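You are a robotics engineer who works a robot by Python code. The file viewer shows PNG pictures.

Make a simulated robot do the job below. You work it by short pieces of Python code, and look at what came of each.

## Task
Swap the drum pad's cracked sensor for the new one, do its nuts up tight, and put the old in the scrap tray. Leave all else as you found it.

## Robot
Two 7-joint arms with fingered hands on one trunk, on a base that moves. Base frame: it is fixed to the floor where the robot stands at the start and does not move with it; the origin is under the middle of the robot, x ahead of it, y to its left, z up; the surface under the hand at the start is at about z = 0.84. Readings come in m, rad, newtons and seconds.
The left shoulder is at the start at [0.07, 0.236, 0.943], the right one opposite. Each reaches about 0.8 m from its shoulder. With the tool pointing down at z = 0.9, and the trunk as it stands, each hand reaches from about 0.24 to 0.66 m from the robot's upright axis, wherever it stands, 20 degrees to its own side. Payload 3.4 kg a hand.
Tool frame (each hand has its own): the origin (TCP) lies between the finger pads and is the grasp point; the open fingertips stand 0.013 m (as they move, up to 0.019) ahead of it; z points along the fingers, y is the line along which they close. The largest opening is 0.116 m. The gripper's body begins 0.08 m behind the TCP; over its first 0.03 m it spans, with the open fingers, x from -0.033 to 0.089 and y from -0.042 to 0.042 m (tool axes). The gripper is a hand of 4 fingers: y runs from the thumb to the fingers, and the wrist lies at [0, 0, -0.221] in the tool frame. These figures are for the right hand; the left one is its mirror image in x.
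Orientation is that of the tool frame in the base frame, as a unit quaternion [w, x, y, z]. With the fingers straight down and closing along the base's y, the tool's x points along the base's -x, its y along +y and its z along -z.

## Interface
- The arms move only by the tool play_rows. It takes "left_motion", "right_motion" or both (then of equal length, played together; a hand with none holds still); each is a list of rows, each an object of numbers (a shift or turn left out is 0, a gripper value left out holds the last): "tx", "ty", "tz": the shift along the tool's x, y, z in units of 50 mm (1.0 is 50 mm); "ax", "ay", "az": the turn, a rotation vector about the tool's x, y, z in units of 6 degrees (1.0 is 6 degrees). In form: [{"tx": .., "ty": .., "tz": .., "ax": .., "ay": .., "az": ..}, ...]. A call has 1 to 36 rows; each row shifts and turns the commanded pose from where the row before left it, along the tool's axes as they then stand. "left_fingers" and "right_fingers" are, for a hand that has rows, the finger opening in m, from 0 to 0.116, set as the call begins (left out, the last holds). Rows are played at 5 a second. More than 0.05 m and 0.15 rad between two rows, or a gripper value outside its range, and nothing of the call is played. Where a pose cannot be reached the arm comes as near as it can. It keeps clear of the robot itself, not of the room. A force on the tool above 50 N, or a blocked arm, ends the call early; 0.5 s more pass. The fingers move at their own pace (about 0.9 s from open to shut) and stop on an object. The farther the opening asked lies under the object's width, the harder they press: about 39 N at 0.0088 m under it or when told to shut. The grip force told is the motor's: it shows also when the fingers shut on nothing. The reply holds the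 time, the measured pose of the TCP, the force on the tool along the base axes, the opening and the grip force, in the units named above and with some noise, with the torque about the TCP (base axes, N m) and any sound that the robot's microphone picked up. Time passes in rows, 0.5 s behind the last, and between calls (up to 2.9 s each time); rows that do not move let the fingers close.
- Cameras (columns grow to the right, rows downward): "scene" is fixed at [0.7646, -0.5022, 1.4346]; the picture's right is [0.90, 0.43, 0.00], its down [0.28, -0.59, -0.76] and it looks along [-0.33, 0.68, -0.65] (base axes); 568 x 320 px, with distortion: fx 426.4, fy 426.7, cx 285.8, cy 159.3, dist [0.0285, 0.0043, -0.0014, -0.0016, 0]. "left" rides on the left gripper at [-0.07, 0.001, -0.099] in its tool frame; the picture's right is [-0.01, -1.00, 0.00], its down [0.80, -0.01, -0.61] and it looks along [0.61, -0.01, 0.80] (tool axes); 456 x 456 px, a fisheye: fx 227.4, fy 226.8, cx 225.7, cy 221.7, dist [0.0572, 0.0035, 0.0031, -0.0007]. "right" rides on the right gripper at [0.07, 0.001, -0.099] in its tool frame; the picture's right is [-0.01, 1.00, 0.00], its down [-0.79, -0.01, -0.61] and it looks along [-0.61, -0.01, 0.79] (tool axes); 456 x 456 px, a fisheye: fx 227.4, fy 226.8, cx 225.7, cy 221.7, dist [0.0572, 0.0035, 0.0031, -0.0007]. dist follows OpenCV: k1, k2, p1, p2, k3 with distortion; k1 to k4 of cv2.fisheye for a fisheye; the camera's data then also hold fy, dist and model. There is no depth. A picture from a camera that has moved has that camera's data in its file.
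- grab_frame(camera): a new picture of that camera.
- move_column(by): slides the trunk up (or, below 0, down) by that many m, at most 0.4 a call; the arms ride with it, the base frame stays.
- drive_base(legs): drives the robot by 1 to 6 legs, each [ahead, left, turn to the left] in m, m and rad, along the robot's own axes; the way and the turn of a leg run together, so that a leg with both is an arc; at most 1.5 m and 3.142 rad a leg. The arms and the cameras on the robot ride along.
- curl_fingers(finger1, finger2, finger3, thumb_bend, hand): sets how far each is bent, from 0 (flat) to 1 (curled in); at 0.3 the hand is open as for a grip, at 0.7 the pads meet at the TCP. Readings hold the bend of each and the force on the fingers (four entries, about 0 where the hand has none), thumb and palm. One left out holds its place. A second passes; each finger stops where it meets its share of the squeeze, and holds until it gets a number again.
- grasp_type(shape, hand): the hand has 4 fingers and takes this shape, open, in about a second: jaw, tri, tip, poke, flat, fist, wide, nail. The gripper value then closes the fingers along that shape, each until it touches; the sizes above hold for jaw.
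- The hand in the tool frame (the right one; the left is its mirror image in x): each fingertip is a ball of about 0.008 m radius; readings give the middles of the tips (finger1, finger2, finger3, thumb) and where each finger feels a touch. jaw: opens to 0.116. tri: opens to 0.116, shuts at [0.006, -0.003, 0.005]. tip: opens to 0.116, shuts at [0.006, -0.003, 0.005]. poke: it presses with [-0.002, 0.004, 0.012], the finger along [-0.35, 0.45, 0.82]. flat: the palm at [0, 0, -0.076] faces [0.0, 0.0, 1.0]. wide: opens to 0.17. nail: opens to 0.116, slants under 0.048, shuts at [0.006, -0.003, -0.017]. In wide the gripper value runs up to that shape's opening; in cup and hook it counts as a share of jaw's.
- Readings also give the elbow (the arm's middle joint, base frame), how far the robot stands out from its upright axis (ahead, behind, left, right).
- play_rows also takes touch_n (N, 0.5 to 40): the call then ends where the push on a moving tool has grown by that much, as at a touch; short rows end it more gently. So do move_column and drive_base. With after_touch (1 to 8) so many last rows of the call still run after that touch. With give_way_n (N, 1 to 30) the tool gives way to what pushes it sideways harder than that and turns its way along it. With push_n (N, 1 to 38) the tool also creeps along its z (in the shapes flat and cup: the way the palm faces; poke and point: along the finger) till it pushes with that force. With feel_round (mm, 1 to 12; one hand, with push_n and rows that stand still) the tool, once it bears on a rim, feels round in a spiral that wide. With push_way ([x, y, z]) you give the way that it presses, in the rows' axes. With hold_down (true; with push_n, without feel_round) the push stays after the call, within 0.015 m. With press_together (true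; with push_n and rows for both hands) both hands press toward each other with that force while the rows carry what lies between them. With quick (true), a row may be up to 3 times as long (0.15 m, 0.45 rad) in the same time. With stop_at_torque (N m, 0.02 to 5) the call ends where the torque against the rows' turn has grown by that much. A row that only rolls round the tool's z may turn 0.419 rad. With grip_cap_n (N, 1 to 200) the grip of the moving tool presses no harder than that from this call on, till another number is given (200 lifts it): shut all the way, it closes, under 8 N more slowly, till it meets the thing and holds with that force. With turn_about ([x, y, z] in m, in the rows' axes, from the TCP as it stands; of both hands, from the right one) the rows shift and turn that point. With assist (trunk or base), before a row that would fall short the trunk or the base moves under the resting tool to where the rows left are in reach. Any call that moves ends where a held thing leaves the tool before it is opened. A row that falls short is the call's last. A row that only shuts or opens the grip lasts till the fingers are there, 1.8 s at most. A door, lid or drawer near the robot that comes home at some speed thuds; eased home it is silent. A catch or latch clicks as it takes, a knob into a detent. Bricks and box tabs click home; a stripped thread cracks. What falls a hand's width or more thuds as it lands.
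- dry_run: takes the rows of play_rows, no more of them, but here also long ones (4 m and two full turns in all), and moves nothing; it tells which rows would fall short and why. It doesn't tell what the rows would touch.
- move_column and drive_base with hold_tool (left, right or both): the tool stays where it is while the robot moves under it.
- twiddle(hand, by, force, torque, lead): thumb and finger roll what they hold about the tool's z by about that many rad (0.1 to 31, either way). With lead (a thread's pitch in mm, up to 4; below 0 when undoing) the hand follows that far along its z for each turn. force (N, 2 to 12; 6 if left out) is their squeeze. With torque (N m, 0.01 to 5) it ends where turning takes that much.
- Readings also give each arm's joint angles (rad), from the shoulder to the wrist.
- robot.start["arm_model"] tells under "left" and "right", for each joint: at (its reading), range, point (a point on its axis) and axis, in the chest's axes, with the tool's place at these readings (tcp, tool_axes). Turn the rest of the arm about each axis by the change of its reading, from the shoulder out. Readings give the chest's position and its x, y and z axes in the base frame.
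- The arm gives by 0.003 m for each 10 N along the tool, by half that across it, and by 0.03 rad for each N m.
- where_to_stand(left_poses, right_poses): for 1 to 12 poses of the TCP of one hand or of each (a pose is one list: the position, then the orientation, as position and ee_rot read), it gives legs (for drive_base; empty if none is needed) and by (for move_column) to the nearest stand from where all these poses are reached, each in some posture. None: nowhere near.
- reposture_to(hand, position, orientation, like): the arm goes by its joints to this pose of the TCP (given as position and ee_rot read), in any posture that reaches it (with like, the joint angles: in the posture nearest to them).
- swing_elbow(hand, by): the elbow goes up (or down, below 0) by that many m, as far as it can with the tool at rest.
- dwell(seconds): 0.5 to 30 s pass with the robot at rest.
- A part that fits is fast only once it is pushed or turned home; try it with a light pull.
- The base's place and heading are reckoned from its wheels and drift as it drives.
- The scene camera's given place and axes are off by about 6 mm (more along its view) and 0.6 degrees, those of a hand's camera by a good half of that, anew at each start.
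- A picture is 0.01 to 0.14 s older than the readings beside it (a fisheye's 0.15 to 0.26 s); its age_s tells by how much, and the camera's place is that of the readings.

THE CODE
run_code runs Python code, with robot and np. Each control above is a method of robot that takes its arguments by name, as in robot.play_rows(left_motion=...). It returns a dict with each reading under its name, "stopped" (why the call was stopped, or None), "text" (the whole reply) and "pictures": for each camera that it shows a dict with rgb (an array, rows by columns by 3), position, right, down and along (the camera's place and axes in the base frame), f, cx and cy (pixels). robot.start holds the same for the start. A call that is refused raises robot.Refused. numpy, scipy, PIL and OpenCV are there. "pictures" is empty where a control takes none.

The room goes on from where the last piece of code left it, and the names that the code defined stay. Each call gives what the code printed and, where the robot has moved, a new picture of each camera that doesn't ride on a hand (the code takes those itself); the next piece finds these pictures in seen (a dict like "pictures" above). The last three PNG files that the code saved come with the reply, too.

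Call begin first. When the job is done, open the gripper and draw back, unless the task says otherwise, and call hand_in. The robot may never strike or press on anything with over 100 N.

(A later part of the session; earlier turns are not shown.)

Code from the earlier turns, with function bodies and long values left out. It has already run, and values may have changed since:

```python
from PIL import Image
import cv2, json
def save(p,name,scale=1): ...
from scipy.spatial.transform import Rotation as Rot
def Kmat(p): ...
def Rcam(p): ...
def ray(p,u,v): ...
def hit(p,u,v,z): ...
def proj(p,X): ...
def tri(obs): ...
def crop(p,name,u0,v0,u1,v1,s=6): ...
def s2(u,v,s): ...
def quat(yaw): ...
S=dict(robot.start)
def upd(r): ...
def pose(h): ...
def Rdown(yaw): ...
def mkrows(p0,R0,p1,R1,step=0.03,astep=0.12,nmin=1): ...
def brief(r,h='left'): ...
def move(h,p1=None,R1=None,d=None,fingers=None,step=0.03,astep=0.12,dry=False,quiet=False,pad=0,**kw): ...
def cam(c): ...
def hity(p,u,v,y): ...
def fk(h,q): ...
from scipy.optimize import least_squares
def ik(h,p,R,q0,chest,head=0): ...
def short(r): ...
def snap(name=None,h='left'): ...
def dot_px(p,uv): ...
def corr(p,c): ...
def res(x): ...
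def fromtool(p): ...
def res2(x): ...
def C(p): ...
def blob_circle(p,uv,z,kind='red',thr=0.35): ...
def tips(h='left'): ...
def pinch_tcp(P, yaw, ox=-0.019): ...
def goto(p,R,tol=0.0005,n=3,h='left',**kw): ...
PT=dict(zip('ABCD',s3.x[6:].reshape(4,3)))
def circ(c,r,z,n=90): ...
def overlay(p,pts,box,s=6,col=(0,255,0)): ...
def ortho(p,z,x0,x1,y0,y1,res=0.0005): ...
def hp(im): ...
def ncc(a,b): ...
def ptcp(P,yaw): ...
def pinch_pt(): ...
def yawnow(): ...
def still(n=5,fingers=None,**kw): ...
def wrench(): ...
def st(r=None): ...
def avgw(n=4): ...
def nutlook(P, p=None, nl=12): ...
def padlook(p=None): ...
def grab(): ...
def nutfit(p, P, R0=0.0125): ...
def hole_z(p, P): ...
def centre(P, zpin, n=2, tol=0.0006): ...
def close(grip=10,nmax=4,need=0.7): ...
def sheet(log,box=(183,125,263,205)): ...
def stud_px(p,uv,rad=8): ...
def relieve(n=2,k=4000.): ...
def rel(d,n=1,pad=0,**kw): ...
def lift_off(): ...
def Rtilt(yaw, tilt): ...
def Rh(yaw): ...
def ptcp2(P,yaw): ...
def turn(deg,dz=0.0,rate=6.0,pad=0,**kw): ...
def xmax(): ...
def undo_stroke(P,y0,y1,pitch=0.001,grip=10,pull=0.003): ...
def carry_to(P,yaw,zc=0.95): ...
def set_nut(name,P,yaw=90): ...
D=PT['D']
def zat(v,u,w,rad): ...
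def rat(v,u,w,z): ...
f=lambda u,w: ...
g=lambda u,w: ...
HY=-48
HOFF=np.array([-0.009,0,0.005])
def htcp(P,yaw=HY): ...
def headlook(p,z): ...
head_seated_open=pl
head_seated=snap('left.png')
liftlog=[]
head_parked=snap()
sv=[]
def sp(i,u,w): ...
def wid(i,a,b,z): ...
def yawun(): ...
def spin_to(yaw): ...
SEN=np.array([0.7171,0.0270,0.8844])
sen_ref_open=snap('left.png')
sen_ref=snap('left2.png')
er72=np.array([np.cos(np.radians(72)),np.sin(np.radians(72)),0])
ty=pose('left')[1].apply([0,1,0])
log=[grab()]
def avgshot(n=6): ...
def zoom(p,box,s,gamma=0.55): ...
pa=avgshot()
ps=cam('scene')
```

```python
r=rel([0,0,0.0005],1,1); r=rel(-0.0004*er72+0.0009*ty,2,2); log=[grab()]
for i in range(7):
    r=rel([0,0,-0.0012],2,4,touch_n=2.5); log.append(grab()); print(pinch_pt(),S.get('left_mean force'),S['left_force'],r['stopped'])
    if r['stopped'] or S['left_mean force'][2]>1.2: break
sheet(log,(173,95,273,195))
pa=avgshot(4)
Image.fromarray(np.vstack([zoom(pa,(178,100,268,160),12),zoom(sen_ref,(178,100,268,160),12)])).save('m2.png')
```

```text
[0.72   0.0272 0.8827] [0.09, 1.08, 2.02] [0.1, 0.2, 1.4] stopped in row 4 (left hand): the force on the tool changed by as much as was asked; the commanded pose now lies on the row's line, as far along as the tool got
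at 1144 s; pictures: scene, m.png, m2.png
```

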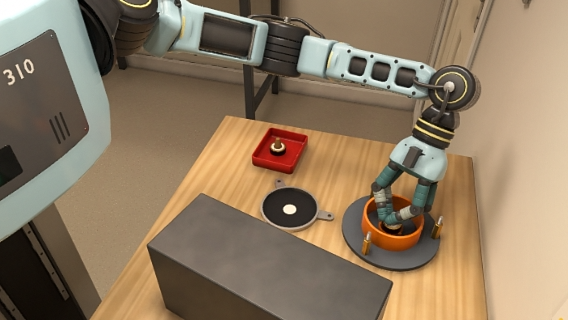

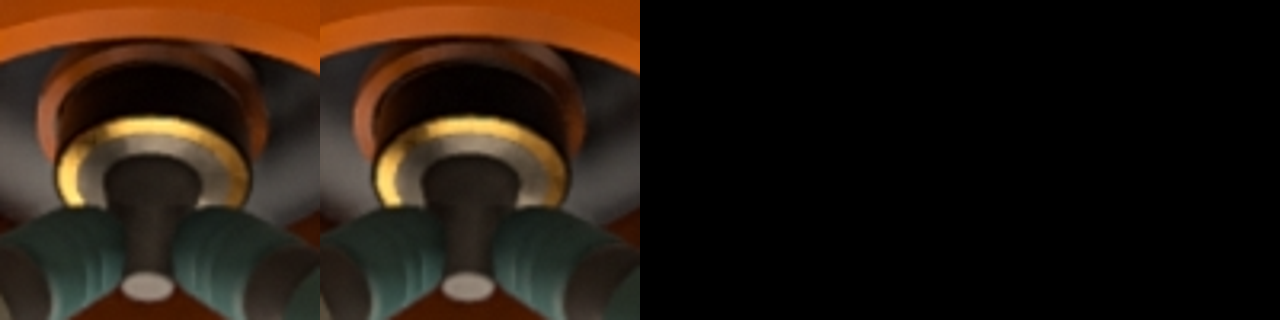

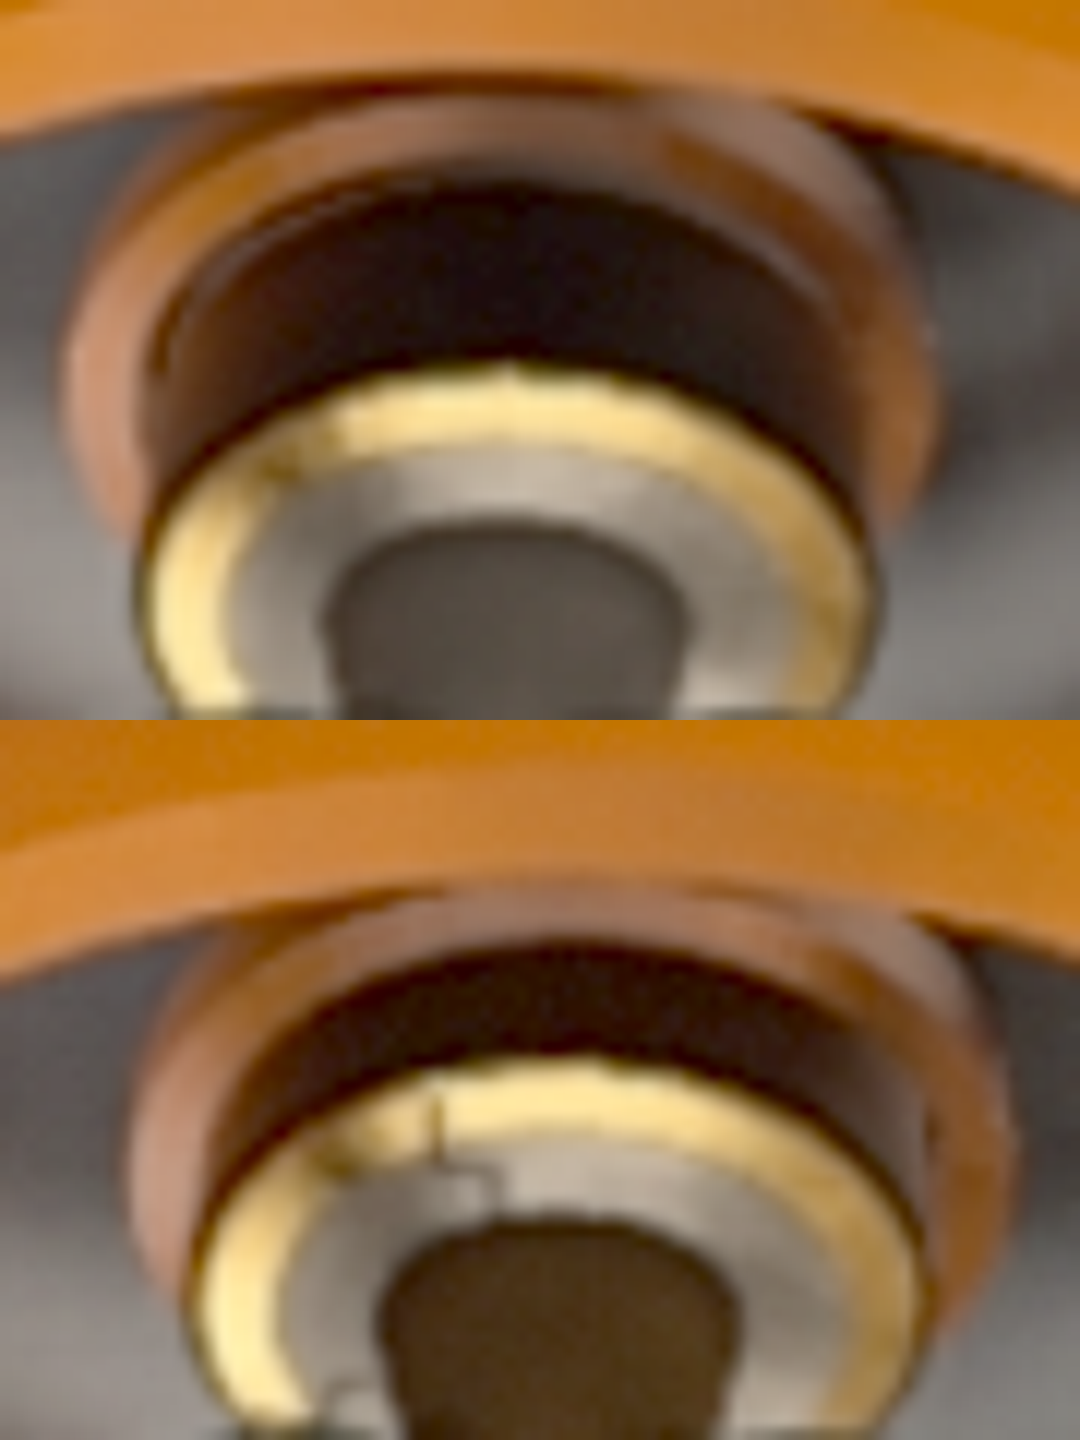

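```python
def wiggle(pts,push=2.0,**kw):
    R=pose('left')[1]; rows=[]; prev=np.zeros(3)
    for q in pts:
        t=R.inv().apply(np.array(q)-prev)/0.05; prev=np.array(q); rows.append(dict(tx=float(t[0]),ty=float(t[1]),tz=float(t[2])))
    way=[float(x) for x in R.inv().apply([0,0,-1])]
    return upd(robot.play_rows(left_motion=rows,push_n=push,push_way=way,**kw))
c0=0.0005*ty-0.0002*er72
pts=[c0*0.5,c0,c0,c0,c0]+[c0+0.0006*(np.cos(a)*ty+np.sin(a)*er72) for a in np.linspace(0,2*np.pi,11)]+[c0]*6
r=wiggle(pts,2.0); brief(r); st(r)
pa=avgshot(4)
Image.fromarray(np.vstack([zoom(pa,(178,100,268,160),12),zoom(sen_ref,(178,100,268,160),12)])).save('m2.png')
```

```text
t=1148.9 left p=[0.7147 0.0149 0.8943] yaw=71.9 z=[-0.155 -0.475 -0.866] F=[-0.8, 0.5, 2.6] T=[0.02, -0.01, -0.02] open=0.0024 grip=8.5 stop=None
   | left joints allow a turn about the tool's z of: [2.793, -2.967]
pin=[0.7191 0.0284 0.8809] yaw=71.9 F=[-0.8  0.5  2.6] T=[-0.022 -0.009 -0.033] open=0.0024 grip=8.5 ff=[8.6, 0.0, 0.0, 0.1, 8.9, 0.1]
at 1151 s; pictures: scene, m2.png
```

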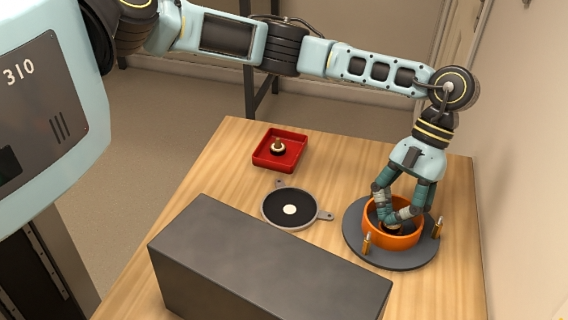

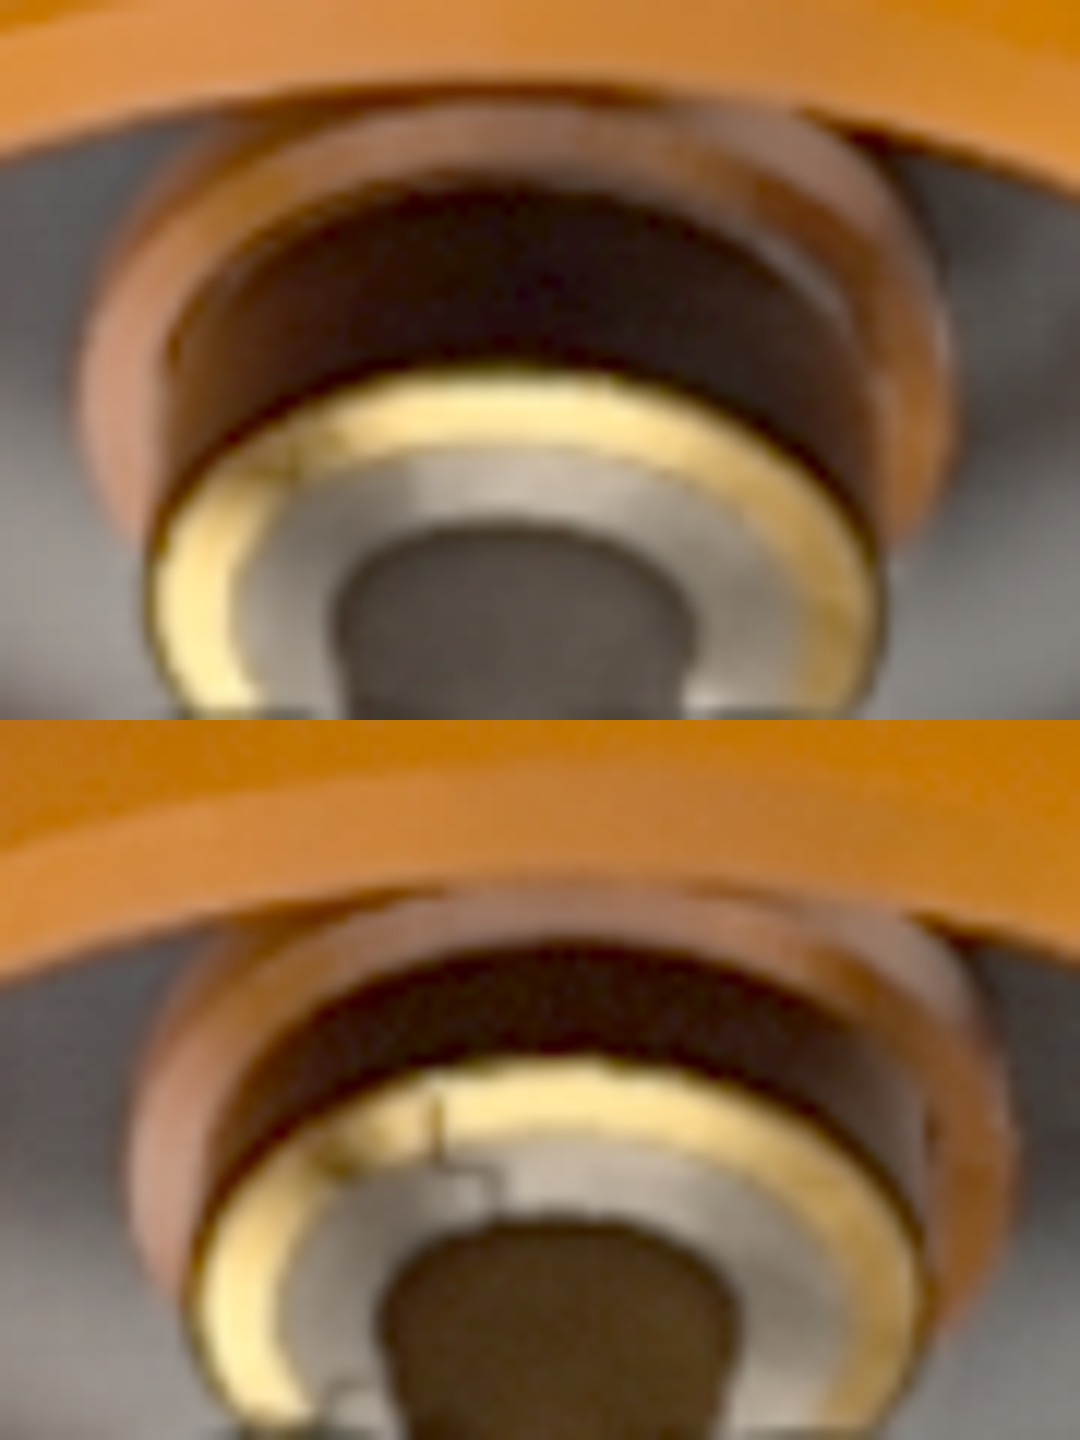

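```python
F,T=avgw(24); print(F,T)
# contact point relative to the pinch, taken 0.026 below it
def contact(F,T,h=-0.026):
    ry=(T[0]+h*F[1])/F[2]; rx=(-T[1]+h*F[0])/F[2]; rr=np.array([rx,ry,0]); return rr@er72, rr@ty
print('toward camera, ty',contact(F,T), 'F',F@er72,F@ty)
r=rel([0,0,0.002],2,2); F0,T0=avgw(24); print(F0,T0,contact(F-F0,T-T0))
```

```text
[0.2583 0.9417 1.75  ] [ 0.005  -0.0155  0.0002]
toward camera, ty (np.float64(-0.00904098583819797), np.float64(-0.008191271471148386)) F 0.9754076097247978 0.041803830191556285
[-0.0292 -0.0333 -0.1292] [ 0.0043 -0.0039  0.0002] (np.float64(-0.011783974657320912), np.float64(-0.006126013810382233))
at 1177 s; pictures: scene
```

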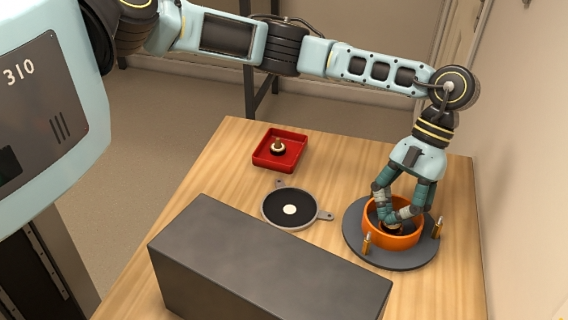

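```python
r=rel(0.0007*er72,1,2)
r=wiggle([np.zeros(3)]*20,2.0); st(r); F,T=avgw(10); print(F,F@er72,F@ty,pinch_pt())
pa=avgshot(3)
Image.fromarray(np.vstack([zoom(pa,(178,100,268,160),12),zoom(sen_ref,(178,100,268,160),12)])).save('m2.png')
```

```text
pin=[0.7194 0.0273 0.8763] yaw=71.9 F=[0.3 0.1 2.1] T=[ 0.03   0.003 -0.026] open=0.0032 grip=9.0 ff=[8.5, 0.0, 0.0, 0.0, 9.3, 0.1] 
[ 0.26 -0.65  1.99] -0.5378423170543635 -0.4517194513192668 [0.7193 0.0273 0.8764]
at 1188 s; pictures: scene, m2.png
```

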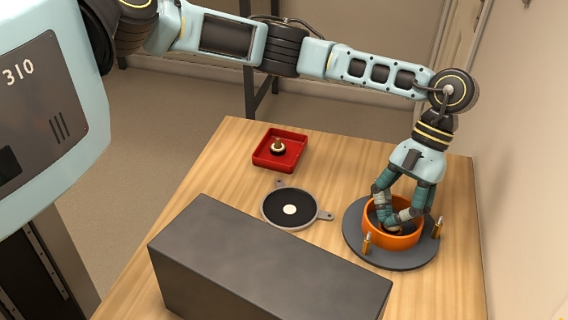

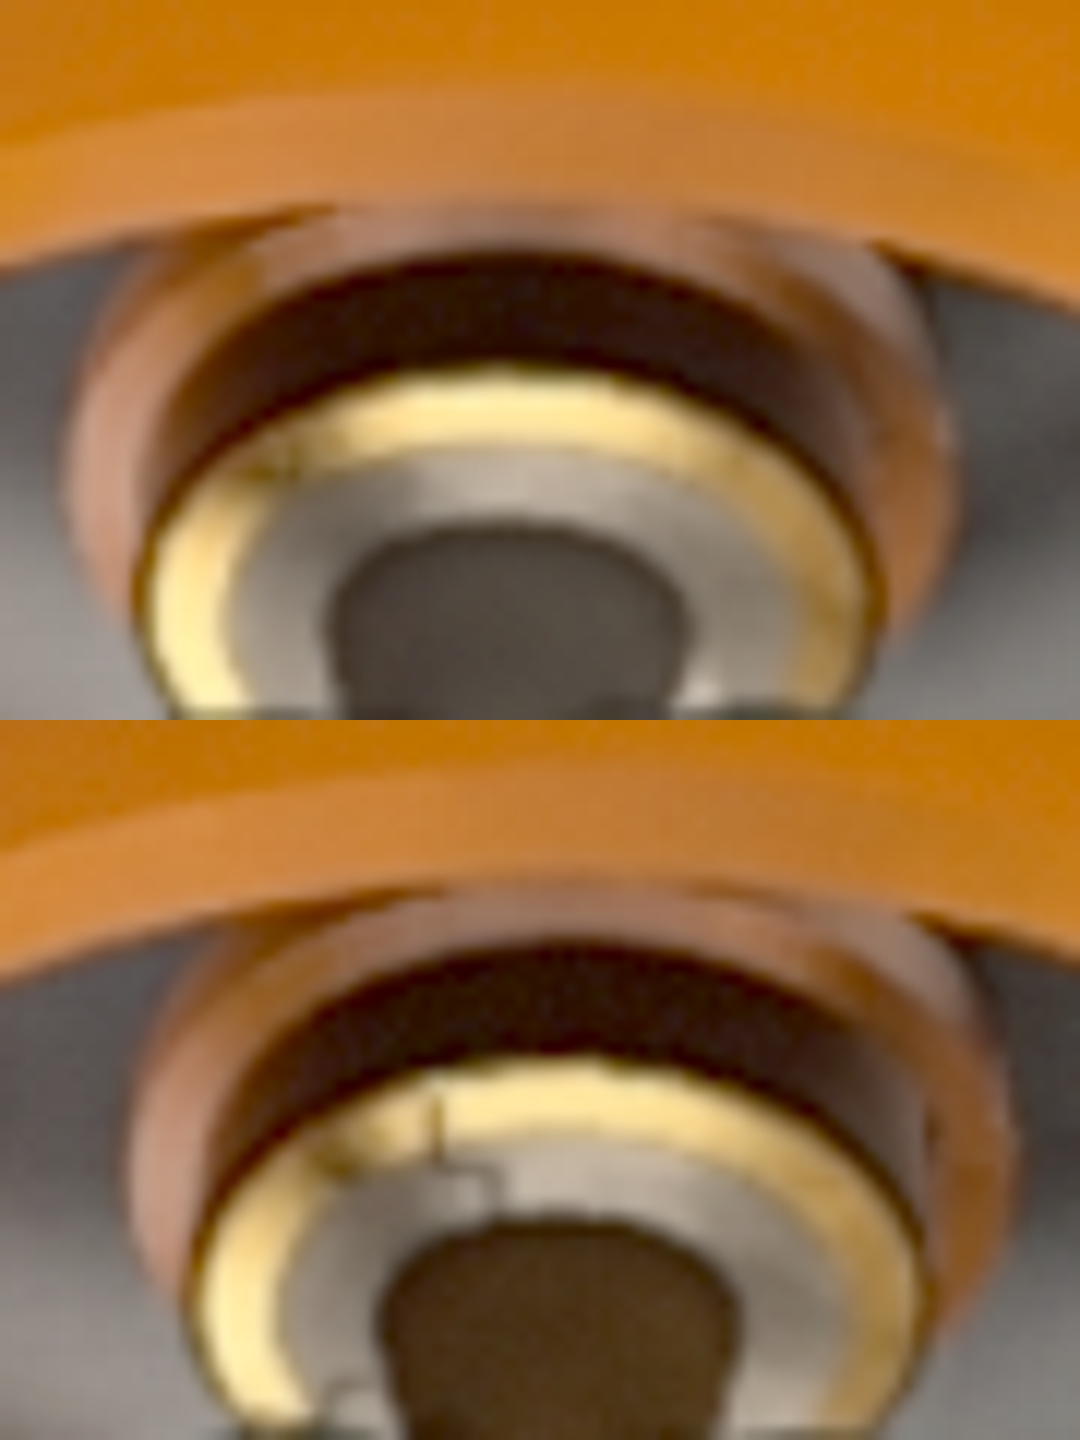

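```python
r=wiggle([np.zeros(3)]*12,5.0); brief(r); st(r)
r=rel([0,0,0.0018],1,3); st(r)
r=still(5,fingers=0.022); st(r)
pl=snap()
Image.fromarray(np.hstack([zoom(pl,(173,100,273,200),6,0.8),zoom(sen_ref_open,(173,100,273,200),6,0.8)])).save('m.png')
r=rel([0,0,0.03],6,touch_n=3); r=rel([0,0,0.04],3)
TILT=0
goto([0.715,0.0,0.94],Rdown(72),n=1,fingers=0.06)
p1=snap(); Image.fromarray(np.hstack([overlay(C(p),[circ(SEN,0.0038,0.8844,12),circ(SEN,0.017,0.8625,30)],(178,85,258,165),8) for p in (p1,sv[1])])).save('m2.png')
```

```text
t=1191.5 left p=[0.7149 0.0135 0.8895] yaw=71.9 z=[-0.153 -0.474 -0.867] F=[-0.6, 0.3, 5.1] T=[0.06, 0.01, -0.01] open=0.003 grip=9.2 stop=None
   | left joints allow a turn about the tool's z of: [2.793, -2.967]
pin=[0.7193 0.027  0.8761] yaw=71.9 F=[-0.6  0.3  5.1] T=[-0.013  0.025 -0.019] open=0.003 grip=9.2 ff=[9.9, 0.0, 0.1, 0.0, 9.6, 0.1] 
pin=[0.7193 0.0274 0.8763] yaw=72.0 F=[0.6 1.5 2. ] T=[0.003 0.007 0.012] open=0.0031 grip=9.4 ff=[8.5, 0.1, 0.0, 0.0, 8.9, 0.0] 
pin=[0.7193 0.0272 0.8758] yaw=71.9 F=[-0.2  0.   0.9] T=[-0.022 -0.009  0.007] open=0.0224 grip=0.1 ff=[0.0, 0.1, 0.1, 0.0, 0.0, 0.0] 
t=1199.9 left p=[0.7149 0.0016 0.9406] yaw=72.0 z=[-0.001  0.002 -1.   ] F=[0.0, 0.8, -1.0] T=[0.0, 0.03, 0.02] open=0.0602 grip=0.1 stop=None
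   | left joints allow a turn about the tool's z of: [3.316, -2.793]
at 1200 s; pictures: scene, m.png, m2.png
```

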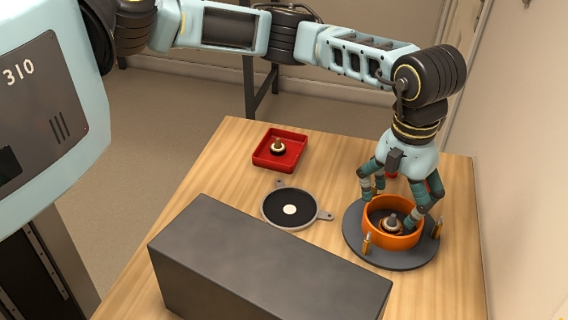

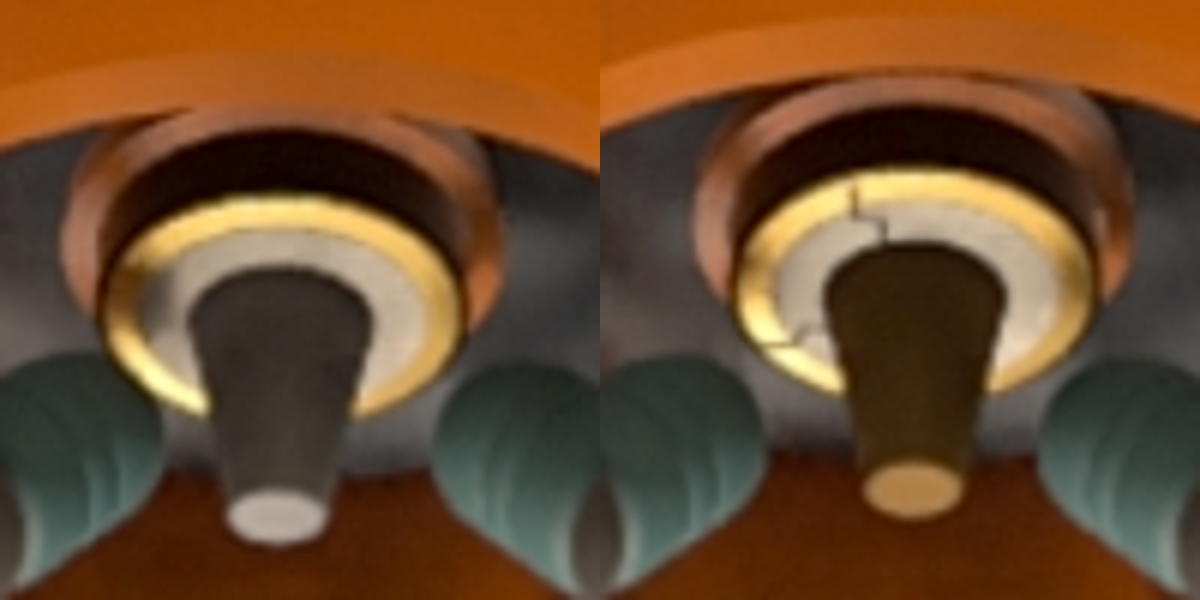

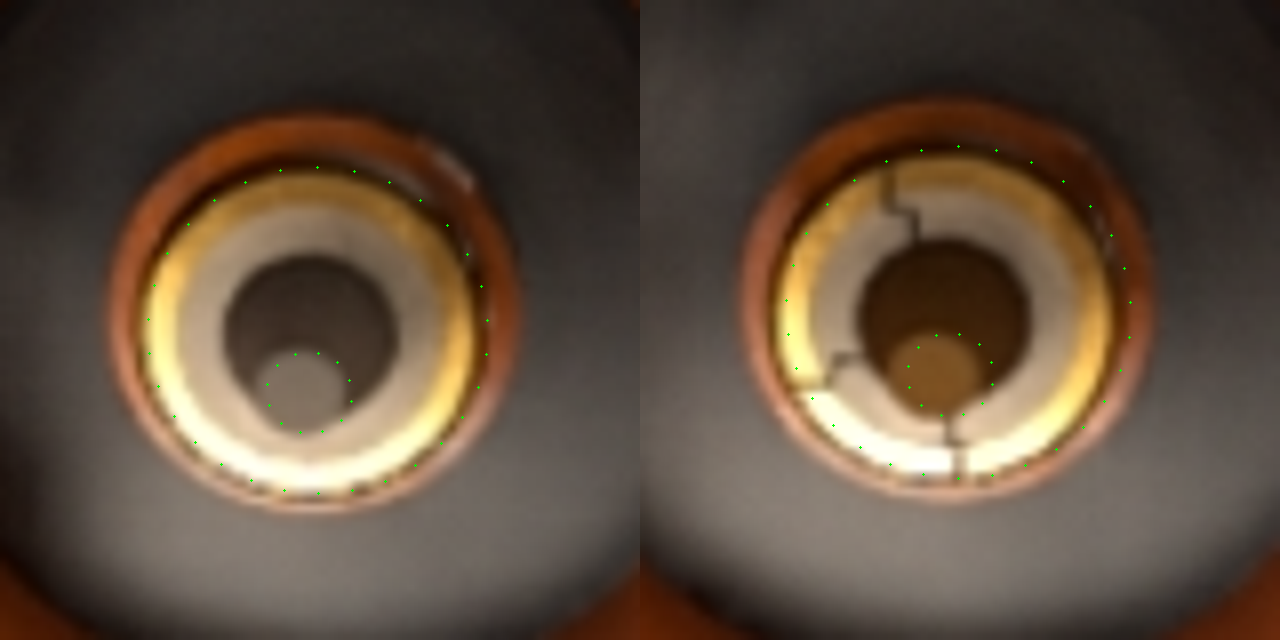

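```python
rel([0,0,0.03],2)
r=upd(robot.grasp_type(shape='jaw',hand='left'))
goto(htcp([0.60,0.02,0.96]),Rdown(HY),n=0,fingers=0.116,astep=0.14)
goto(htcp([0.5387,-0.004,0.90]),Rdown(HY),n=0)
goto(htcp([0.5387,-0.004,0.866]),Rdown(HY),n=1,step=0.01,touch_n=4)
def head_err(z):
    p=grab(); pt,Rt=p['tool']; return (headlook(p,z)-(pt+Rt.apply(HOFF)))*[1,1,0]
e=head_err(0.8425); print(e); rel(e,1,2); print(head_err(0.8425))
r=rel([0,0,-0.021],14,touch_n=2.5); brief(r); print(tips()[:,2]); print(head_err(0.8425))
pl=snap('left.png')
```

```text
t=1205.9 left p=[0.5933 0.0239 0.9626] yaw=-48.2 z=[ 0.003  0.003 -1.   ] F=[-0.2, 0.3, -0.6] T=[0.01, 0.0, -0.01] open=0.1153 grip=0.0 stop=None
   | left joints allow a turn about the tool's z of: [1.222, -4.538]
t=1207.1 left p=[0.5324 0.0044 0.9061] yaw=-48.1 z=[-0.003 -0.001 -1.   ] F=[0.1, -0.3, 0.1] T=[0.0, 0.01, -0.02] open=0.1153 grip=0.0 stop=None
   | left joints allow a turn about the tool's z of: [1.396, -4.538]
t=1209.6 left p=[0.5332 0.0032 0.8706] yaw=-47.6 z=[ 0.001  0.002 -1.   ] F=[-0.3, 0.2, -1.1] T=[0.01, -0.01, -0.01] open=0.1153 grip=0.0 stop=None
   | left joints allow a turn about the tool's z of: [1.396, -4.363]
[-0.0015  0.0008 -0.    ]
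[ 0.0001 -0.0001 -0.    ]
t=1213.8 left p=[0.5305 0.003  0.8519] yaw=-47.6 z=[ 0.002 -0.001 -1.   ] F=[1.6, -0.5, 2.1] T=[-0.01, 0.02, -0.01] open=0.1153 grip=0.1 stop=stopped in row 14 (left hand): the force on the tool changed by as much as was asked; the commanded pose now lies on the row's line, as far along as the tool got
   | left joints allow a turn about the tool's z of: [1.396, -4.363]
   | stopped in row 14 (left hand): the force on the tool changed by as much as was asked; the commanded pose now lies on the row's line, as far along as the tool got
[0.848  0.8468 0.8478 0.8467]
[ 0.0004 -0.0005 -0.    ]
at 1214 s; pictures: scene, left.png
```

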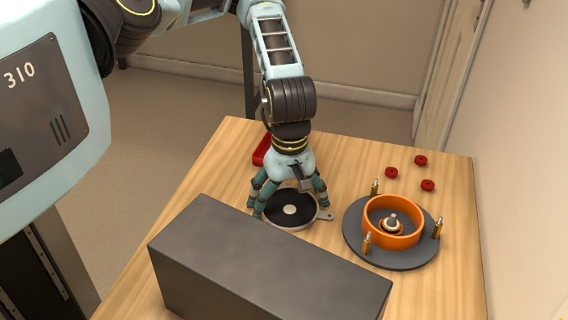

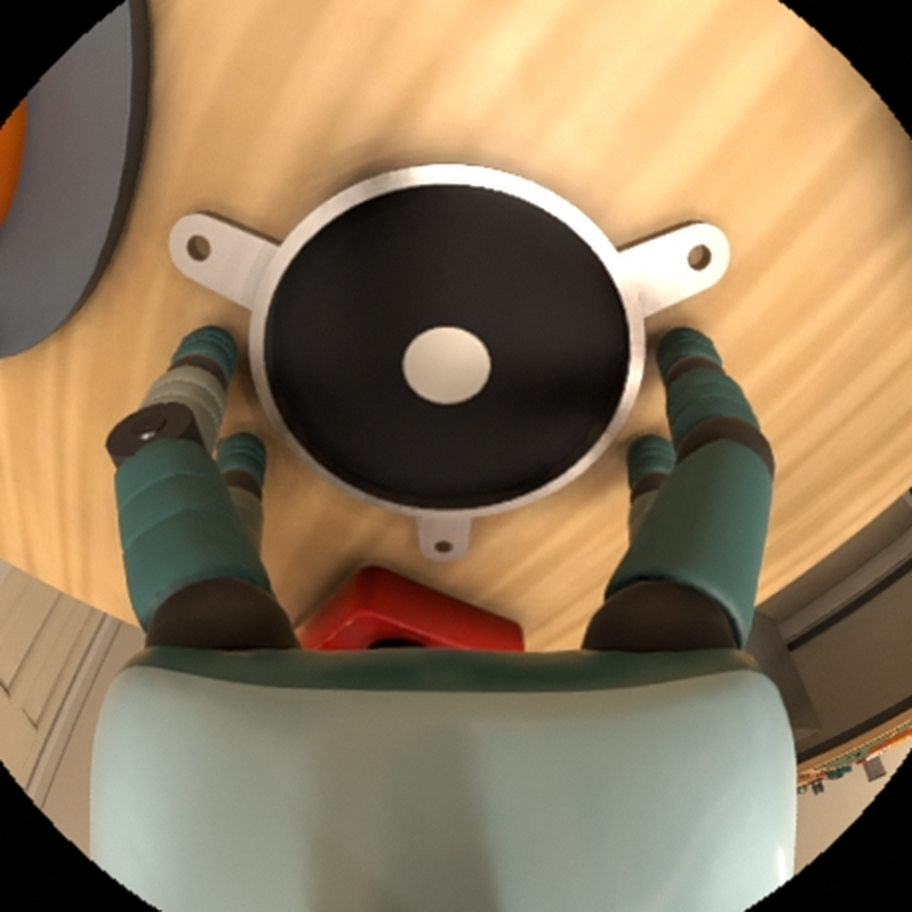

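```python
r=still(10,fingers=0.06,grip_cap_n=16); r=still(6); print(S['left_finger forces'],S['left_touch'],S['left_mean force'])
r=rel([0,0,0.008],4,6); print(S['left_finger forces'],S['left_touch'],S['left_mean force'],r['stopped'])
assert min(S['left_finger forces'][0],S['left_finger forces'][4])>8
r=rel([0,0,0.08],8)
goto(htcp([D[0],D[1],0.945]),Rdown(HY),n=1,step=0.015)
goto(htcp([D[0],D[1],0.916]),Rdown(HY),n=1,step=0.006,touch_n=3)
pl=snap('left.png'); print(S['left_finger forces'],pose('left')[0],liftlog[6]['tool'][0])
save(liftlog[6],'left2.png',2)
```

```text
[15.6, 16.0, 13.9, 0.0, 19.0, 0.1] [[-0.0178, 0.0541, 0.0041], [0.0165, 0.0462, 0.0038], [0.0161, -0.0465, 0.0073], [-0.0179, -0.0517, 0.0027]] [-0.6, -0.71, 2.96]
[16.0, 15.8, 12.3, 0.0, 18.8, 0.0] [[-0.0184, 0.054, 0.0034], [0.0154, 0.0463, 0.0042], [0.016, -0.0447, 0.0049], [-0.0181, -0.0519, 0.0036]] [0.21, -0.05, -0.75] None
t=1226.4 left p=[0.712  0.0337 0.9497] yaw=-47.6 z=[ 0.005 -0.004 -1.   ] F=[1.7, -0.3, -1.1] T=[0.02, 0.02, -0.04] open=0.0937 grip=16.1 stop=None
   | left joints allow a turn about the tool's z of: [1.047, -4.887]
t=1229.3 left p=[0.7133 0.0334 0.9209] yaw=-48.2 z=[ 0.003 -0.003 -1.   ] F=[0.4, -0.5, -0.7] T=[0.01, -0.01, 0.01] open=0.0937 grip=15.8 stop=None
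   | left joints allow a turn about the tool's z of: [1.047, -4.887]
[17.0, 15.0, 13.4, 0.0, 19.2, 0.1] [0.7133 0.0334 0.9209] [0.7104 0.0347 0.9208]
at 1230 s; pictures: scene, left.png, left2.png
```

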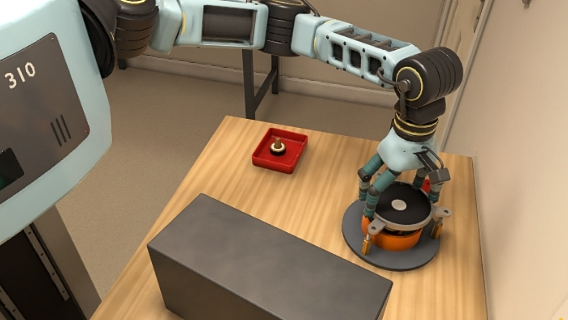

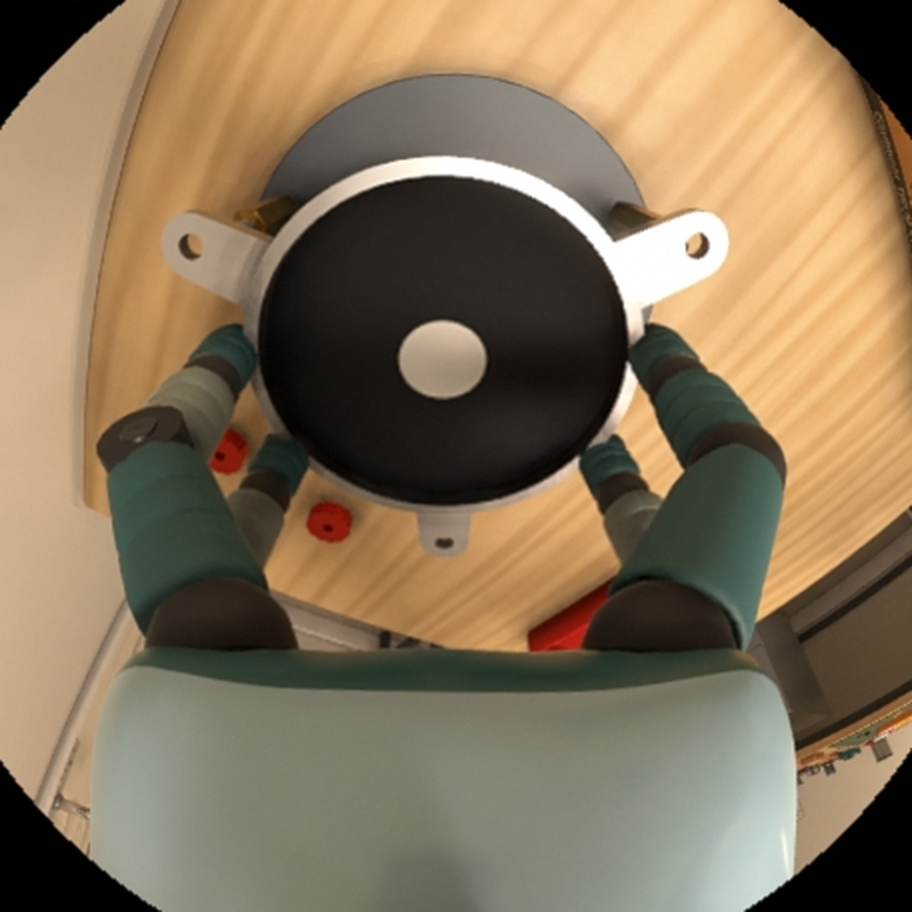

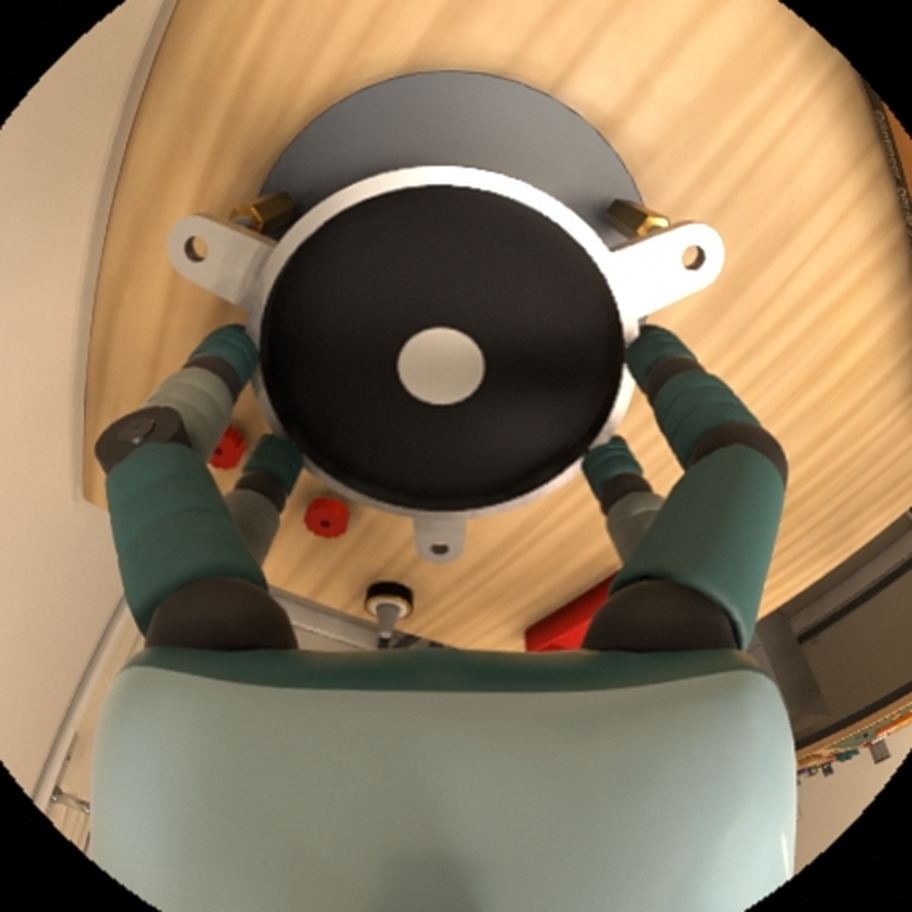

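```python
from scipy.ndimage import map_coordinates
ANG=np.radians([132.05,12.05,-107.95]); D=PT['D']
def edge_search(g,uv,nrm,pol,w):
    s=np.arange(-w,w+.01,0.25); out=[]; ok=[]
    for q,n in zip(uv,nrm):
        pr=np.mean([map_coordinates(g,[q[1]+s*n[1]+t*n[0],q[0]+s*n[0]-t*n[1]],order=1,mode='nearest') for t in (-.7,0,.7)],0)
        d=np.convolve(np.gradient(pr),np.ones(5)/5,'same')*pol; k=np.argmax(d[2:-2])+2
        ww=np.clip(d-0.5*d[k],0,None)*(abs(s-s[k])<1.6); ss=(ww*s).sum()/max(ww.sum(),1e-9)
        out.append(q+ss*n); ok.append(d[k]>1.2)
    return np.array(out),np.array(ok)
def ring_model(c,r,z,an):
    P=np.c_[c[0]+r*np.cos(an),c[1]+r*np.sin(an),np.full(len(an),z)]; T=np.c_[-np.sin(an),np.cos(an),0*an]; N=np.c_[np.cos(an),np.sin(an),0*an]; return P,T,N
def fit_curves(v,curves,posef,x0,ws=(4,2.5,2),prior=None):
    g=cv2.GaussianBlur(np.asarray(v['rgb']).astype(np.float32)[...,2],(0,0),0.6); x=np.array(x0,float)
    for w in ws:
        Ps=[];Q=[];Nn=[]
        for (P,T,N),pol in curves:
            uv=proj(v,posef(x,P)); t=proj(v,posef(x,P+1e-4*T))-uv; t/=np.linalg.norm(t,axis=1)[:,None]; n=np.c_[t[:,1],-t[:,0]]
            o=proj(v,posef(x,P+1e-4*N))-uv; n*=np.sign((n*o).sum(1))[:,None]
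            q,ok=edge_search(g,uv,n,pol,w); Ps.append(P[ok]);Q.append(q[ok]);Nn.append(n[ok])
        Ps=np.vstack(Ps);Q=np.vstack(Q);Nn=np.vstack(Nn)
        s=least_squares(lambda x:((proj(v,posef(x,Ps))-Q)*Nn).sum(1),x,loss='soft_l1',f_scale=0.4,x_scale=1e-3); x=s.x
    return x,np.sqrt(np.mean(s.fun**2)),len(Ps)
full=np.linspace(0,2*np.pi,24,endpoint=False); y0=np.radians(HY)
HOLES=np.c_[0.074*np.cos(ANG),0.074*np.sin(ANG),np.zeros(3)]
def head_curves(holes=True):
    cs=[(ring_model([0,0],0.0113,-0.003,full),-1),(ring_model([0,0],0.0499,0.004,y0+np.radians(np.r_[np.arange(-70,71,4),np.arange(135,226,4)])),1)]
    if holes: cs+=[(ring_model(h,0.0035,0,full),1) for h in HOLES]
    return cs
def hpose(x,P): return Rot.from_rotvec(x[3:6]).apply(P)+x[:3]
def head_fit(p,x0=None):
    v=C(p); pt,Rt=p['tool']
    if x0 is None:
        c=pt+Rt.apply(HOFF)+[0,0,-0.002]; c[:2]=hit(v,*dot_px(v,proj(v,c)[0]),c[2]-0.003)[:2]; x0=np.r_[c,0,0,0]
    return fit_curves(v,head_curves(),hpose,x0,ws=(4,3,2,2))
def plate_fit(p):
    return fit_curves(C(p),[(ring_model([0,0],0.0843,0.849,y0+np.radians(np.arange(-48,49,2))),1)],lambda x,P:P+[x[0],x[1],0],D[:2])
for p in liftlog[3:]+[pl]:
    x,e,n=head_fit(p); c,e2,n2=plate_fit(p)
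    print(p['tool'][0],'head',x[:3],np.degrees(x[3:]).round(2),round(e,2),n,'plate',c,round(e2,2),'diff',(x[:2]-c)*1000)
for p in [head_seated_open,head_seated]+liftlog[:3]:
    v=C(p); c,e2,n2=plate_fit(p); x,e,n=fit_curves(v,head_curves(False),lambda x,P:P+x,np.r_[D[:2],p['tool'][0][2]-0.007]); print(p['tool'][0],x,round(e,2),c,(x[:2]-c)*1000)
x,e,n=head_fit(pl); Image.fromarray(overlay(C(pl),[hpose(x,c[0][0]) for c in head_curves()],(70,60,380,290),4)).save('m.png')
```

```text
[0.7096 0.0341 0.9121] head [0.7171 0.028  0.9068] [ 0.33  1.1  -0.51] 0.54 155 plate [0.7162 0.0267] 0.3 diff [0.9025 1.3262]
[0.7108 0.0337 0.9149] head [0.7184 0.0277 0.9096] [ 0.27  1.01 -0.41] 0.56 152 plate [0.7173 0.0261] 0.27 diff [1.0716 1.578 ]
[0.7108 0.034  0.9183] head [0.7184 0.0281 0.9131] [ 0.15  0.96 -0.5 ] 0.57 155 plate [0.7176 0.0265] 0.32 diff [0.8044 1.5619]
[0.7104 0.0347 0.9208] head [0.7181 0.0288 0.9156] [ 0.18  0.95 -0.46] 0.55 155 plate [0.7169 0.0271] 0.2 diff [1.145  1.6984]
[0.7133 0.0334 0.9209] head [0.7222 0.0254 0.9164] [-0.82 -0.15  0.26] 0.52 155 plate [0.7181 0.0254] 0.32 diff [ 4.0438 -0.0307]
[0.7117 0.0346 0.8962] [0.7172 0.0278 0.8899] 0.65 [0.717 0.027] [0.1886 0.8485]
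[0.7109 0.0323 0.8971] [0.7178 0.0259 0.8919] 0.66 [0.7169 0.0248] [0.9292 1.0693]
[0.7113 0.0323 0.9041] [0.7184 0.0261 0.8988] 0.67 [0.718 0.025] [0.49   1.1566]
[0.7105 0.0332 0.9052] [0.7177 0.027  0.8999] 0.67 [0.717  0.0263] [0.6832 0.7165]
[0.7114 0.0336 0.9091] [0.7187 0.0275 0.9041] 0.67 [0.7176 0.0265] [1.0801 0.9413]
at 1230 s; pictures: m.png
```

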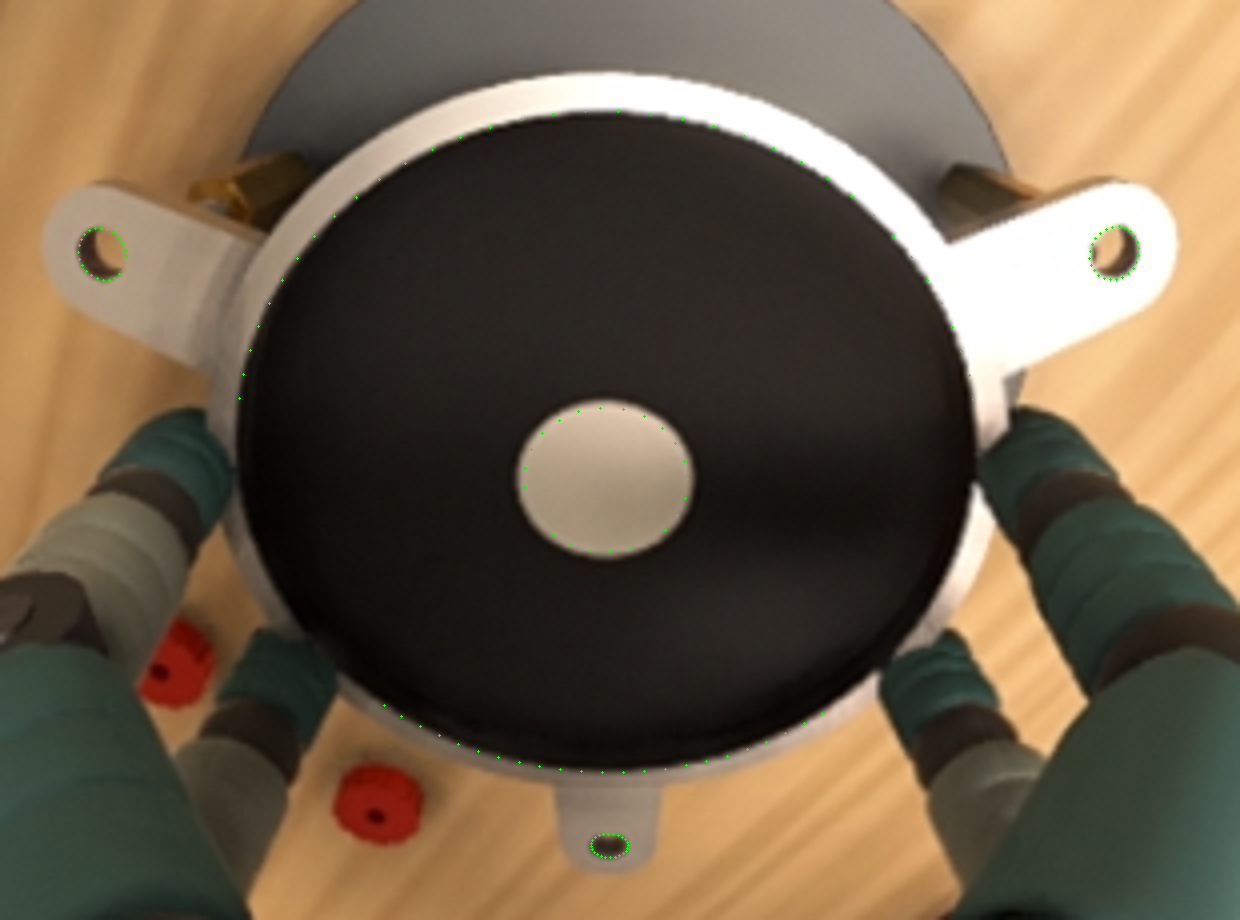

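```python
x,e,n=head_fit(head_parked); print('flat on table',x[:3],np.degrees(x[3:]).round(2))
TD=np.array([0.0004,0.0009])
def head_state():
    p=grab(); x,e,n=head_fit(p); c,e2,n2=plate_fit(p); print('head z',x[2].round(4),'rot',np.degrees(x[3:]).round(2),'off mm',((x[:2]-c-TD)*1000).round(2),'rms',round(e,2)); return x,x[:2]-c-TD,p
def head_move(d,rv):
    R=pose('left')[1]; t=R.inv().apply(d)/0.05; a=np.degrees(R.inv().apply(rv))/6
    return upd(robot.play_rows(left_motion=[dict(tx=float(t[0]),ty=float(t[1]),tz=float(t[2]),ax=float(a[0]),ay=float(a[1]),az=float(a[2]))]+[{'tx':0.0}]*3,turn_about=[-0.011,0,0.005],touch_n=3))
x,off,p=head_state()
r=head_move(np.r_[-off,0],np.radians([0,0,-0.2])-np.r_[0,0,x[5]]); x,off,p=head_state()
r=rel([-off[0],-off[1],0.9105-x[2]],4,3,touch_n=2.5); print(r['stopped']); x,off,p=head_state()
save(p,'left.png',2)
```

```text
flat on table [ 0.5391 -0.0039  0.8463] [-0.25  0.2  -0.21]
head z 0.9164 rot [-0.82 -0.15  0.25] off mm [ 3.68 -0.9 ] rms 0.53
head z 0.9166 rot [-0.86 -0.1   0.27] off mm [ 0.14 -0.23] rms 0.54
None
head z 0.9106 rot [-0.85 -0.11  0.24] off mm [-0.   -0.03] rms 0.58
at 1233 s; pictures: scene, left.png
```

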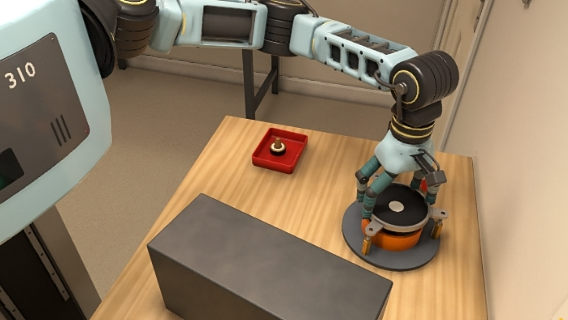

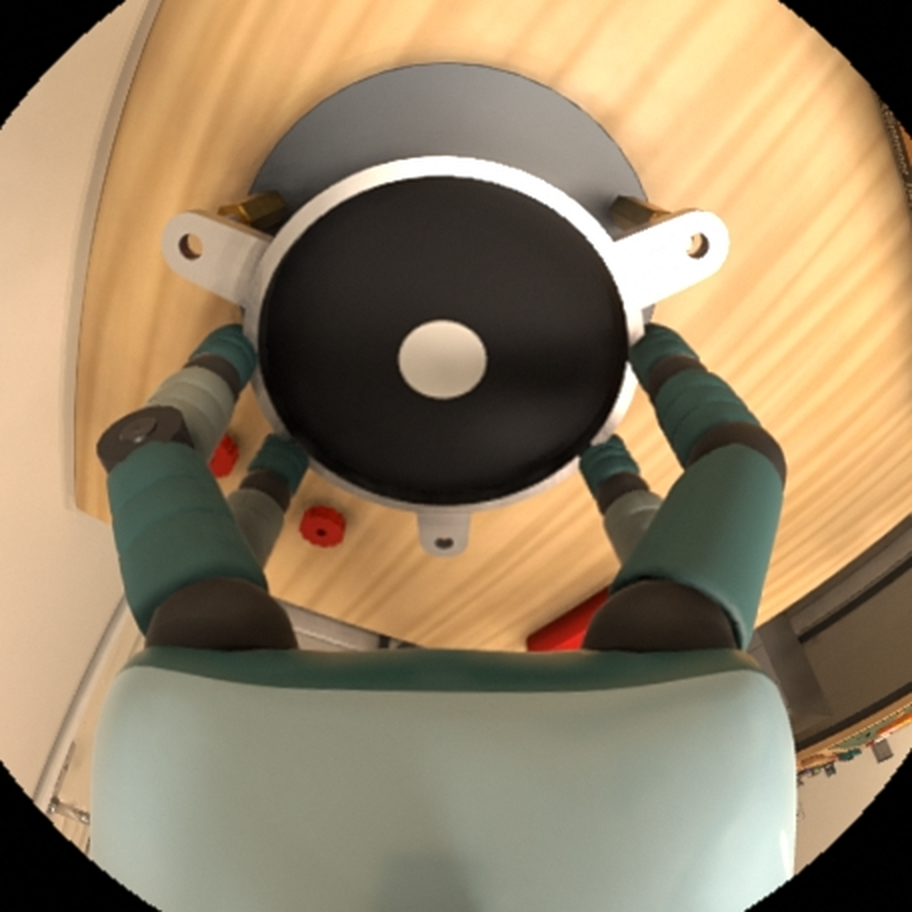

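```python
r=head_move(np.zeros(3),np.radians([0.3,0.1,-0.35])); x,off,p=head_state(); log=[]
for i in range(8):
    r=rel([-off[0]*0.7,-off[1]*0.7,-0.0015],2,4,touch_n=2.5); print(S['left_mean force'],S['left_force'],r['stopped']); x,off,p=head_state(); log.append(p)
    if r['stopped'] or S['left_mean force'][2]>0.3 or x[2]<0.904: break
Image.fromarray(np.vstack([np.hstack([zoom(p,b,8,1) for b in [(75,100,120,145),(325,100,370,145),(200,250,245,295)]]) for p in log[-3:]])).save('m.png')
```

```text
head z 0.9108 rot [-0.91  0.06 -0.36] off mm [ 0.21 -0.56] rms 0.57
[-0.09, 0.15, -0.86] [-0.1, 0.7, -0.8] None
head z 0.9082 rot [-0.81  0.02 -0.27] off mm [-0.24 -0.08] rms 0.59
[-0.16, 0.01, -0.76] [0.3, 0.0, -2.1] None
head z 0.9068 rot [-0.54  0.19 -0.23] off mm [-0.26 -0.29] rms 0.53
[-0.7, -0.74, -0.14] [-0.3, -0.6, 0.3] None
head z 0.9072 rot [-0.92 -0.1  -0.52] off mm [0.15 0.48] rms 0.54
[0.09, -0.61, -0.56] [0.3, -0.9, -0.3] None
head z 0.9034 rot [-0.81  0.1  -0.4 ] off mm [-0.08  0.12] rms 0.51
at 1242 s; pictures: scene, m.png
```

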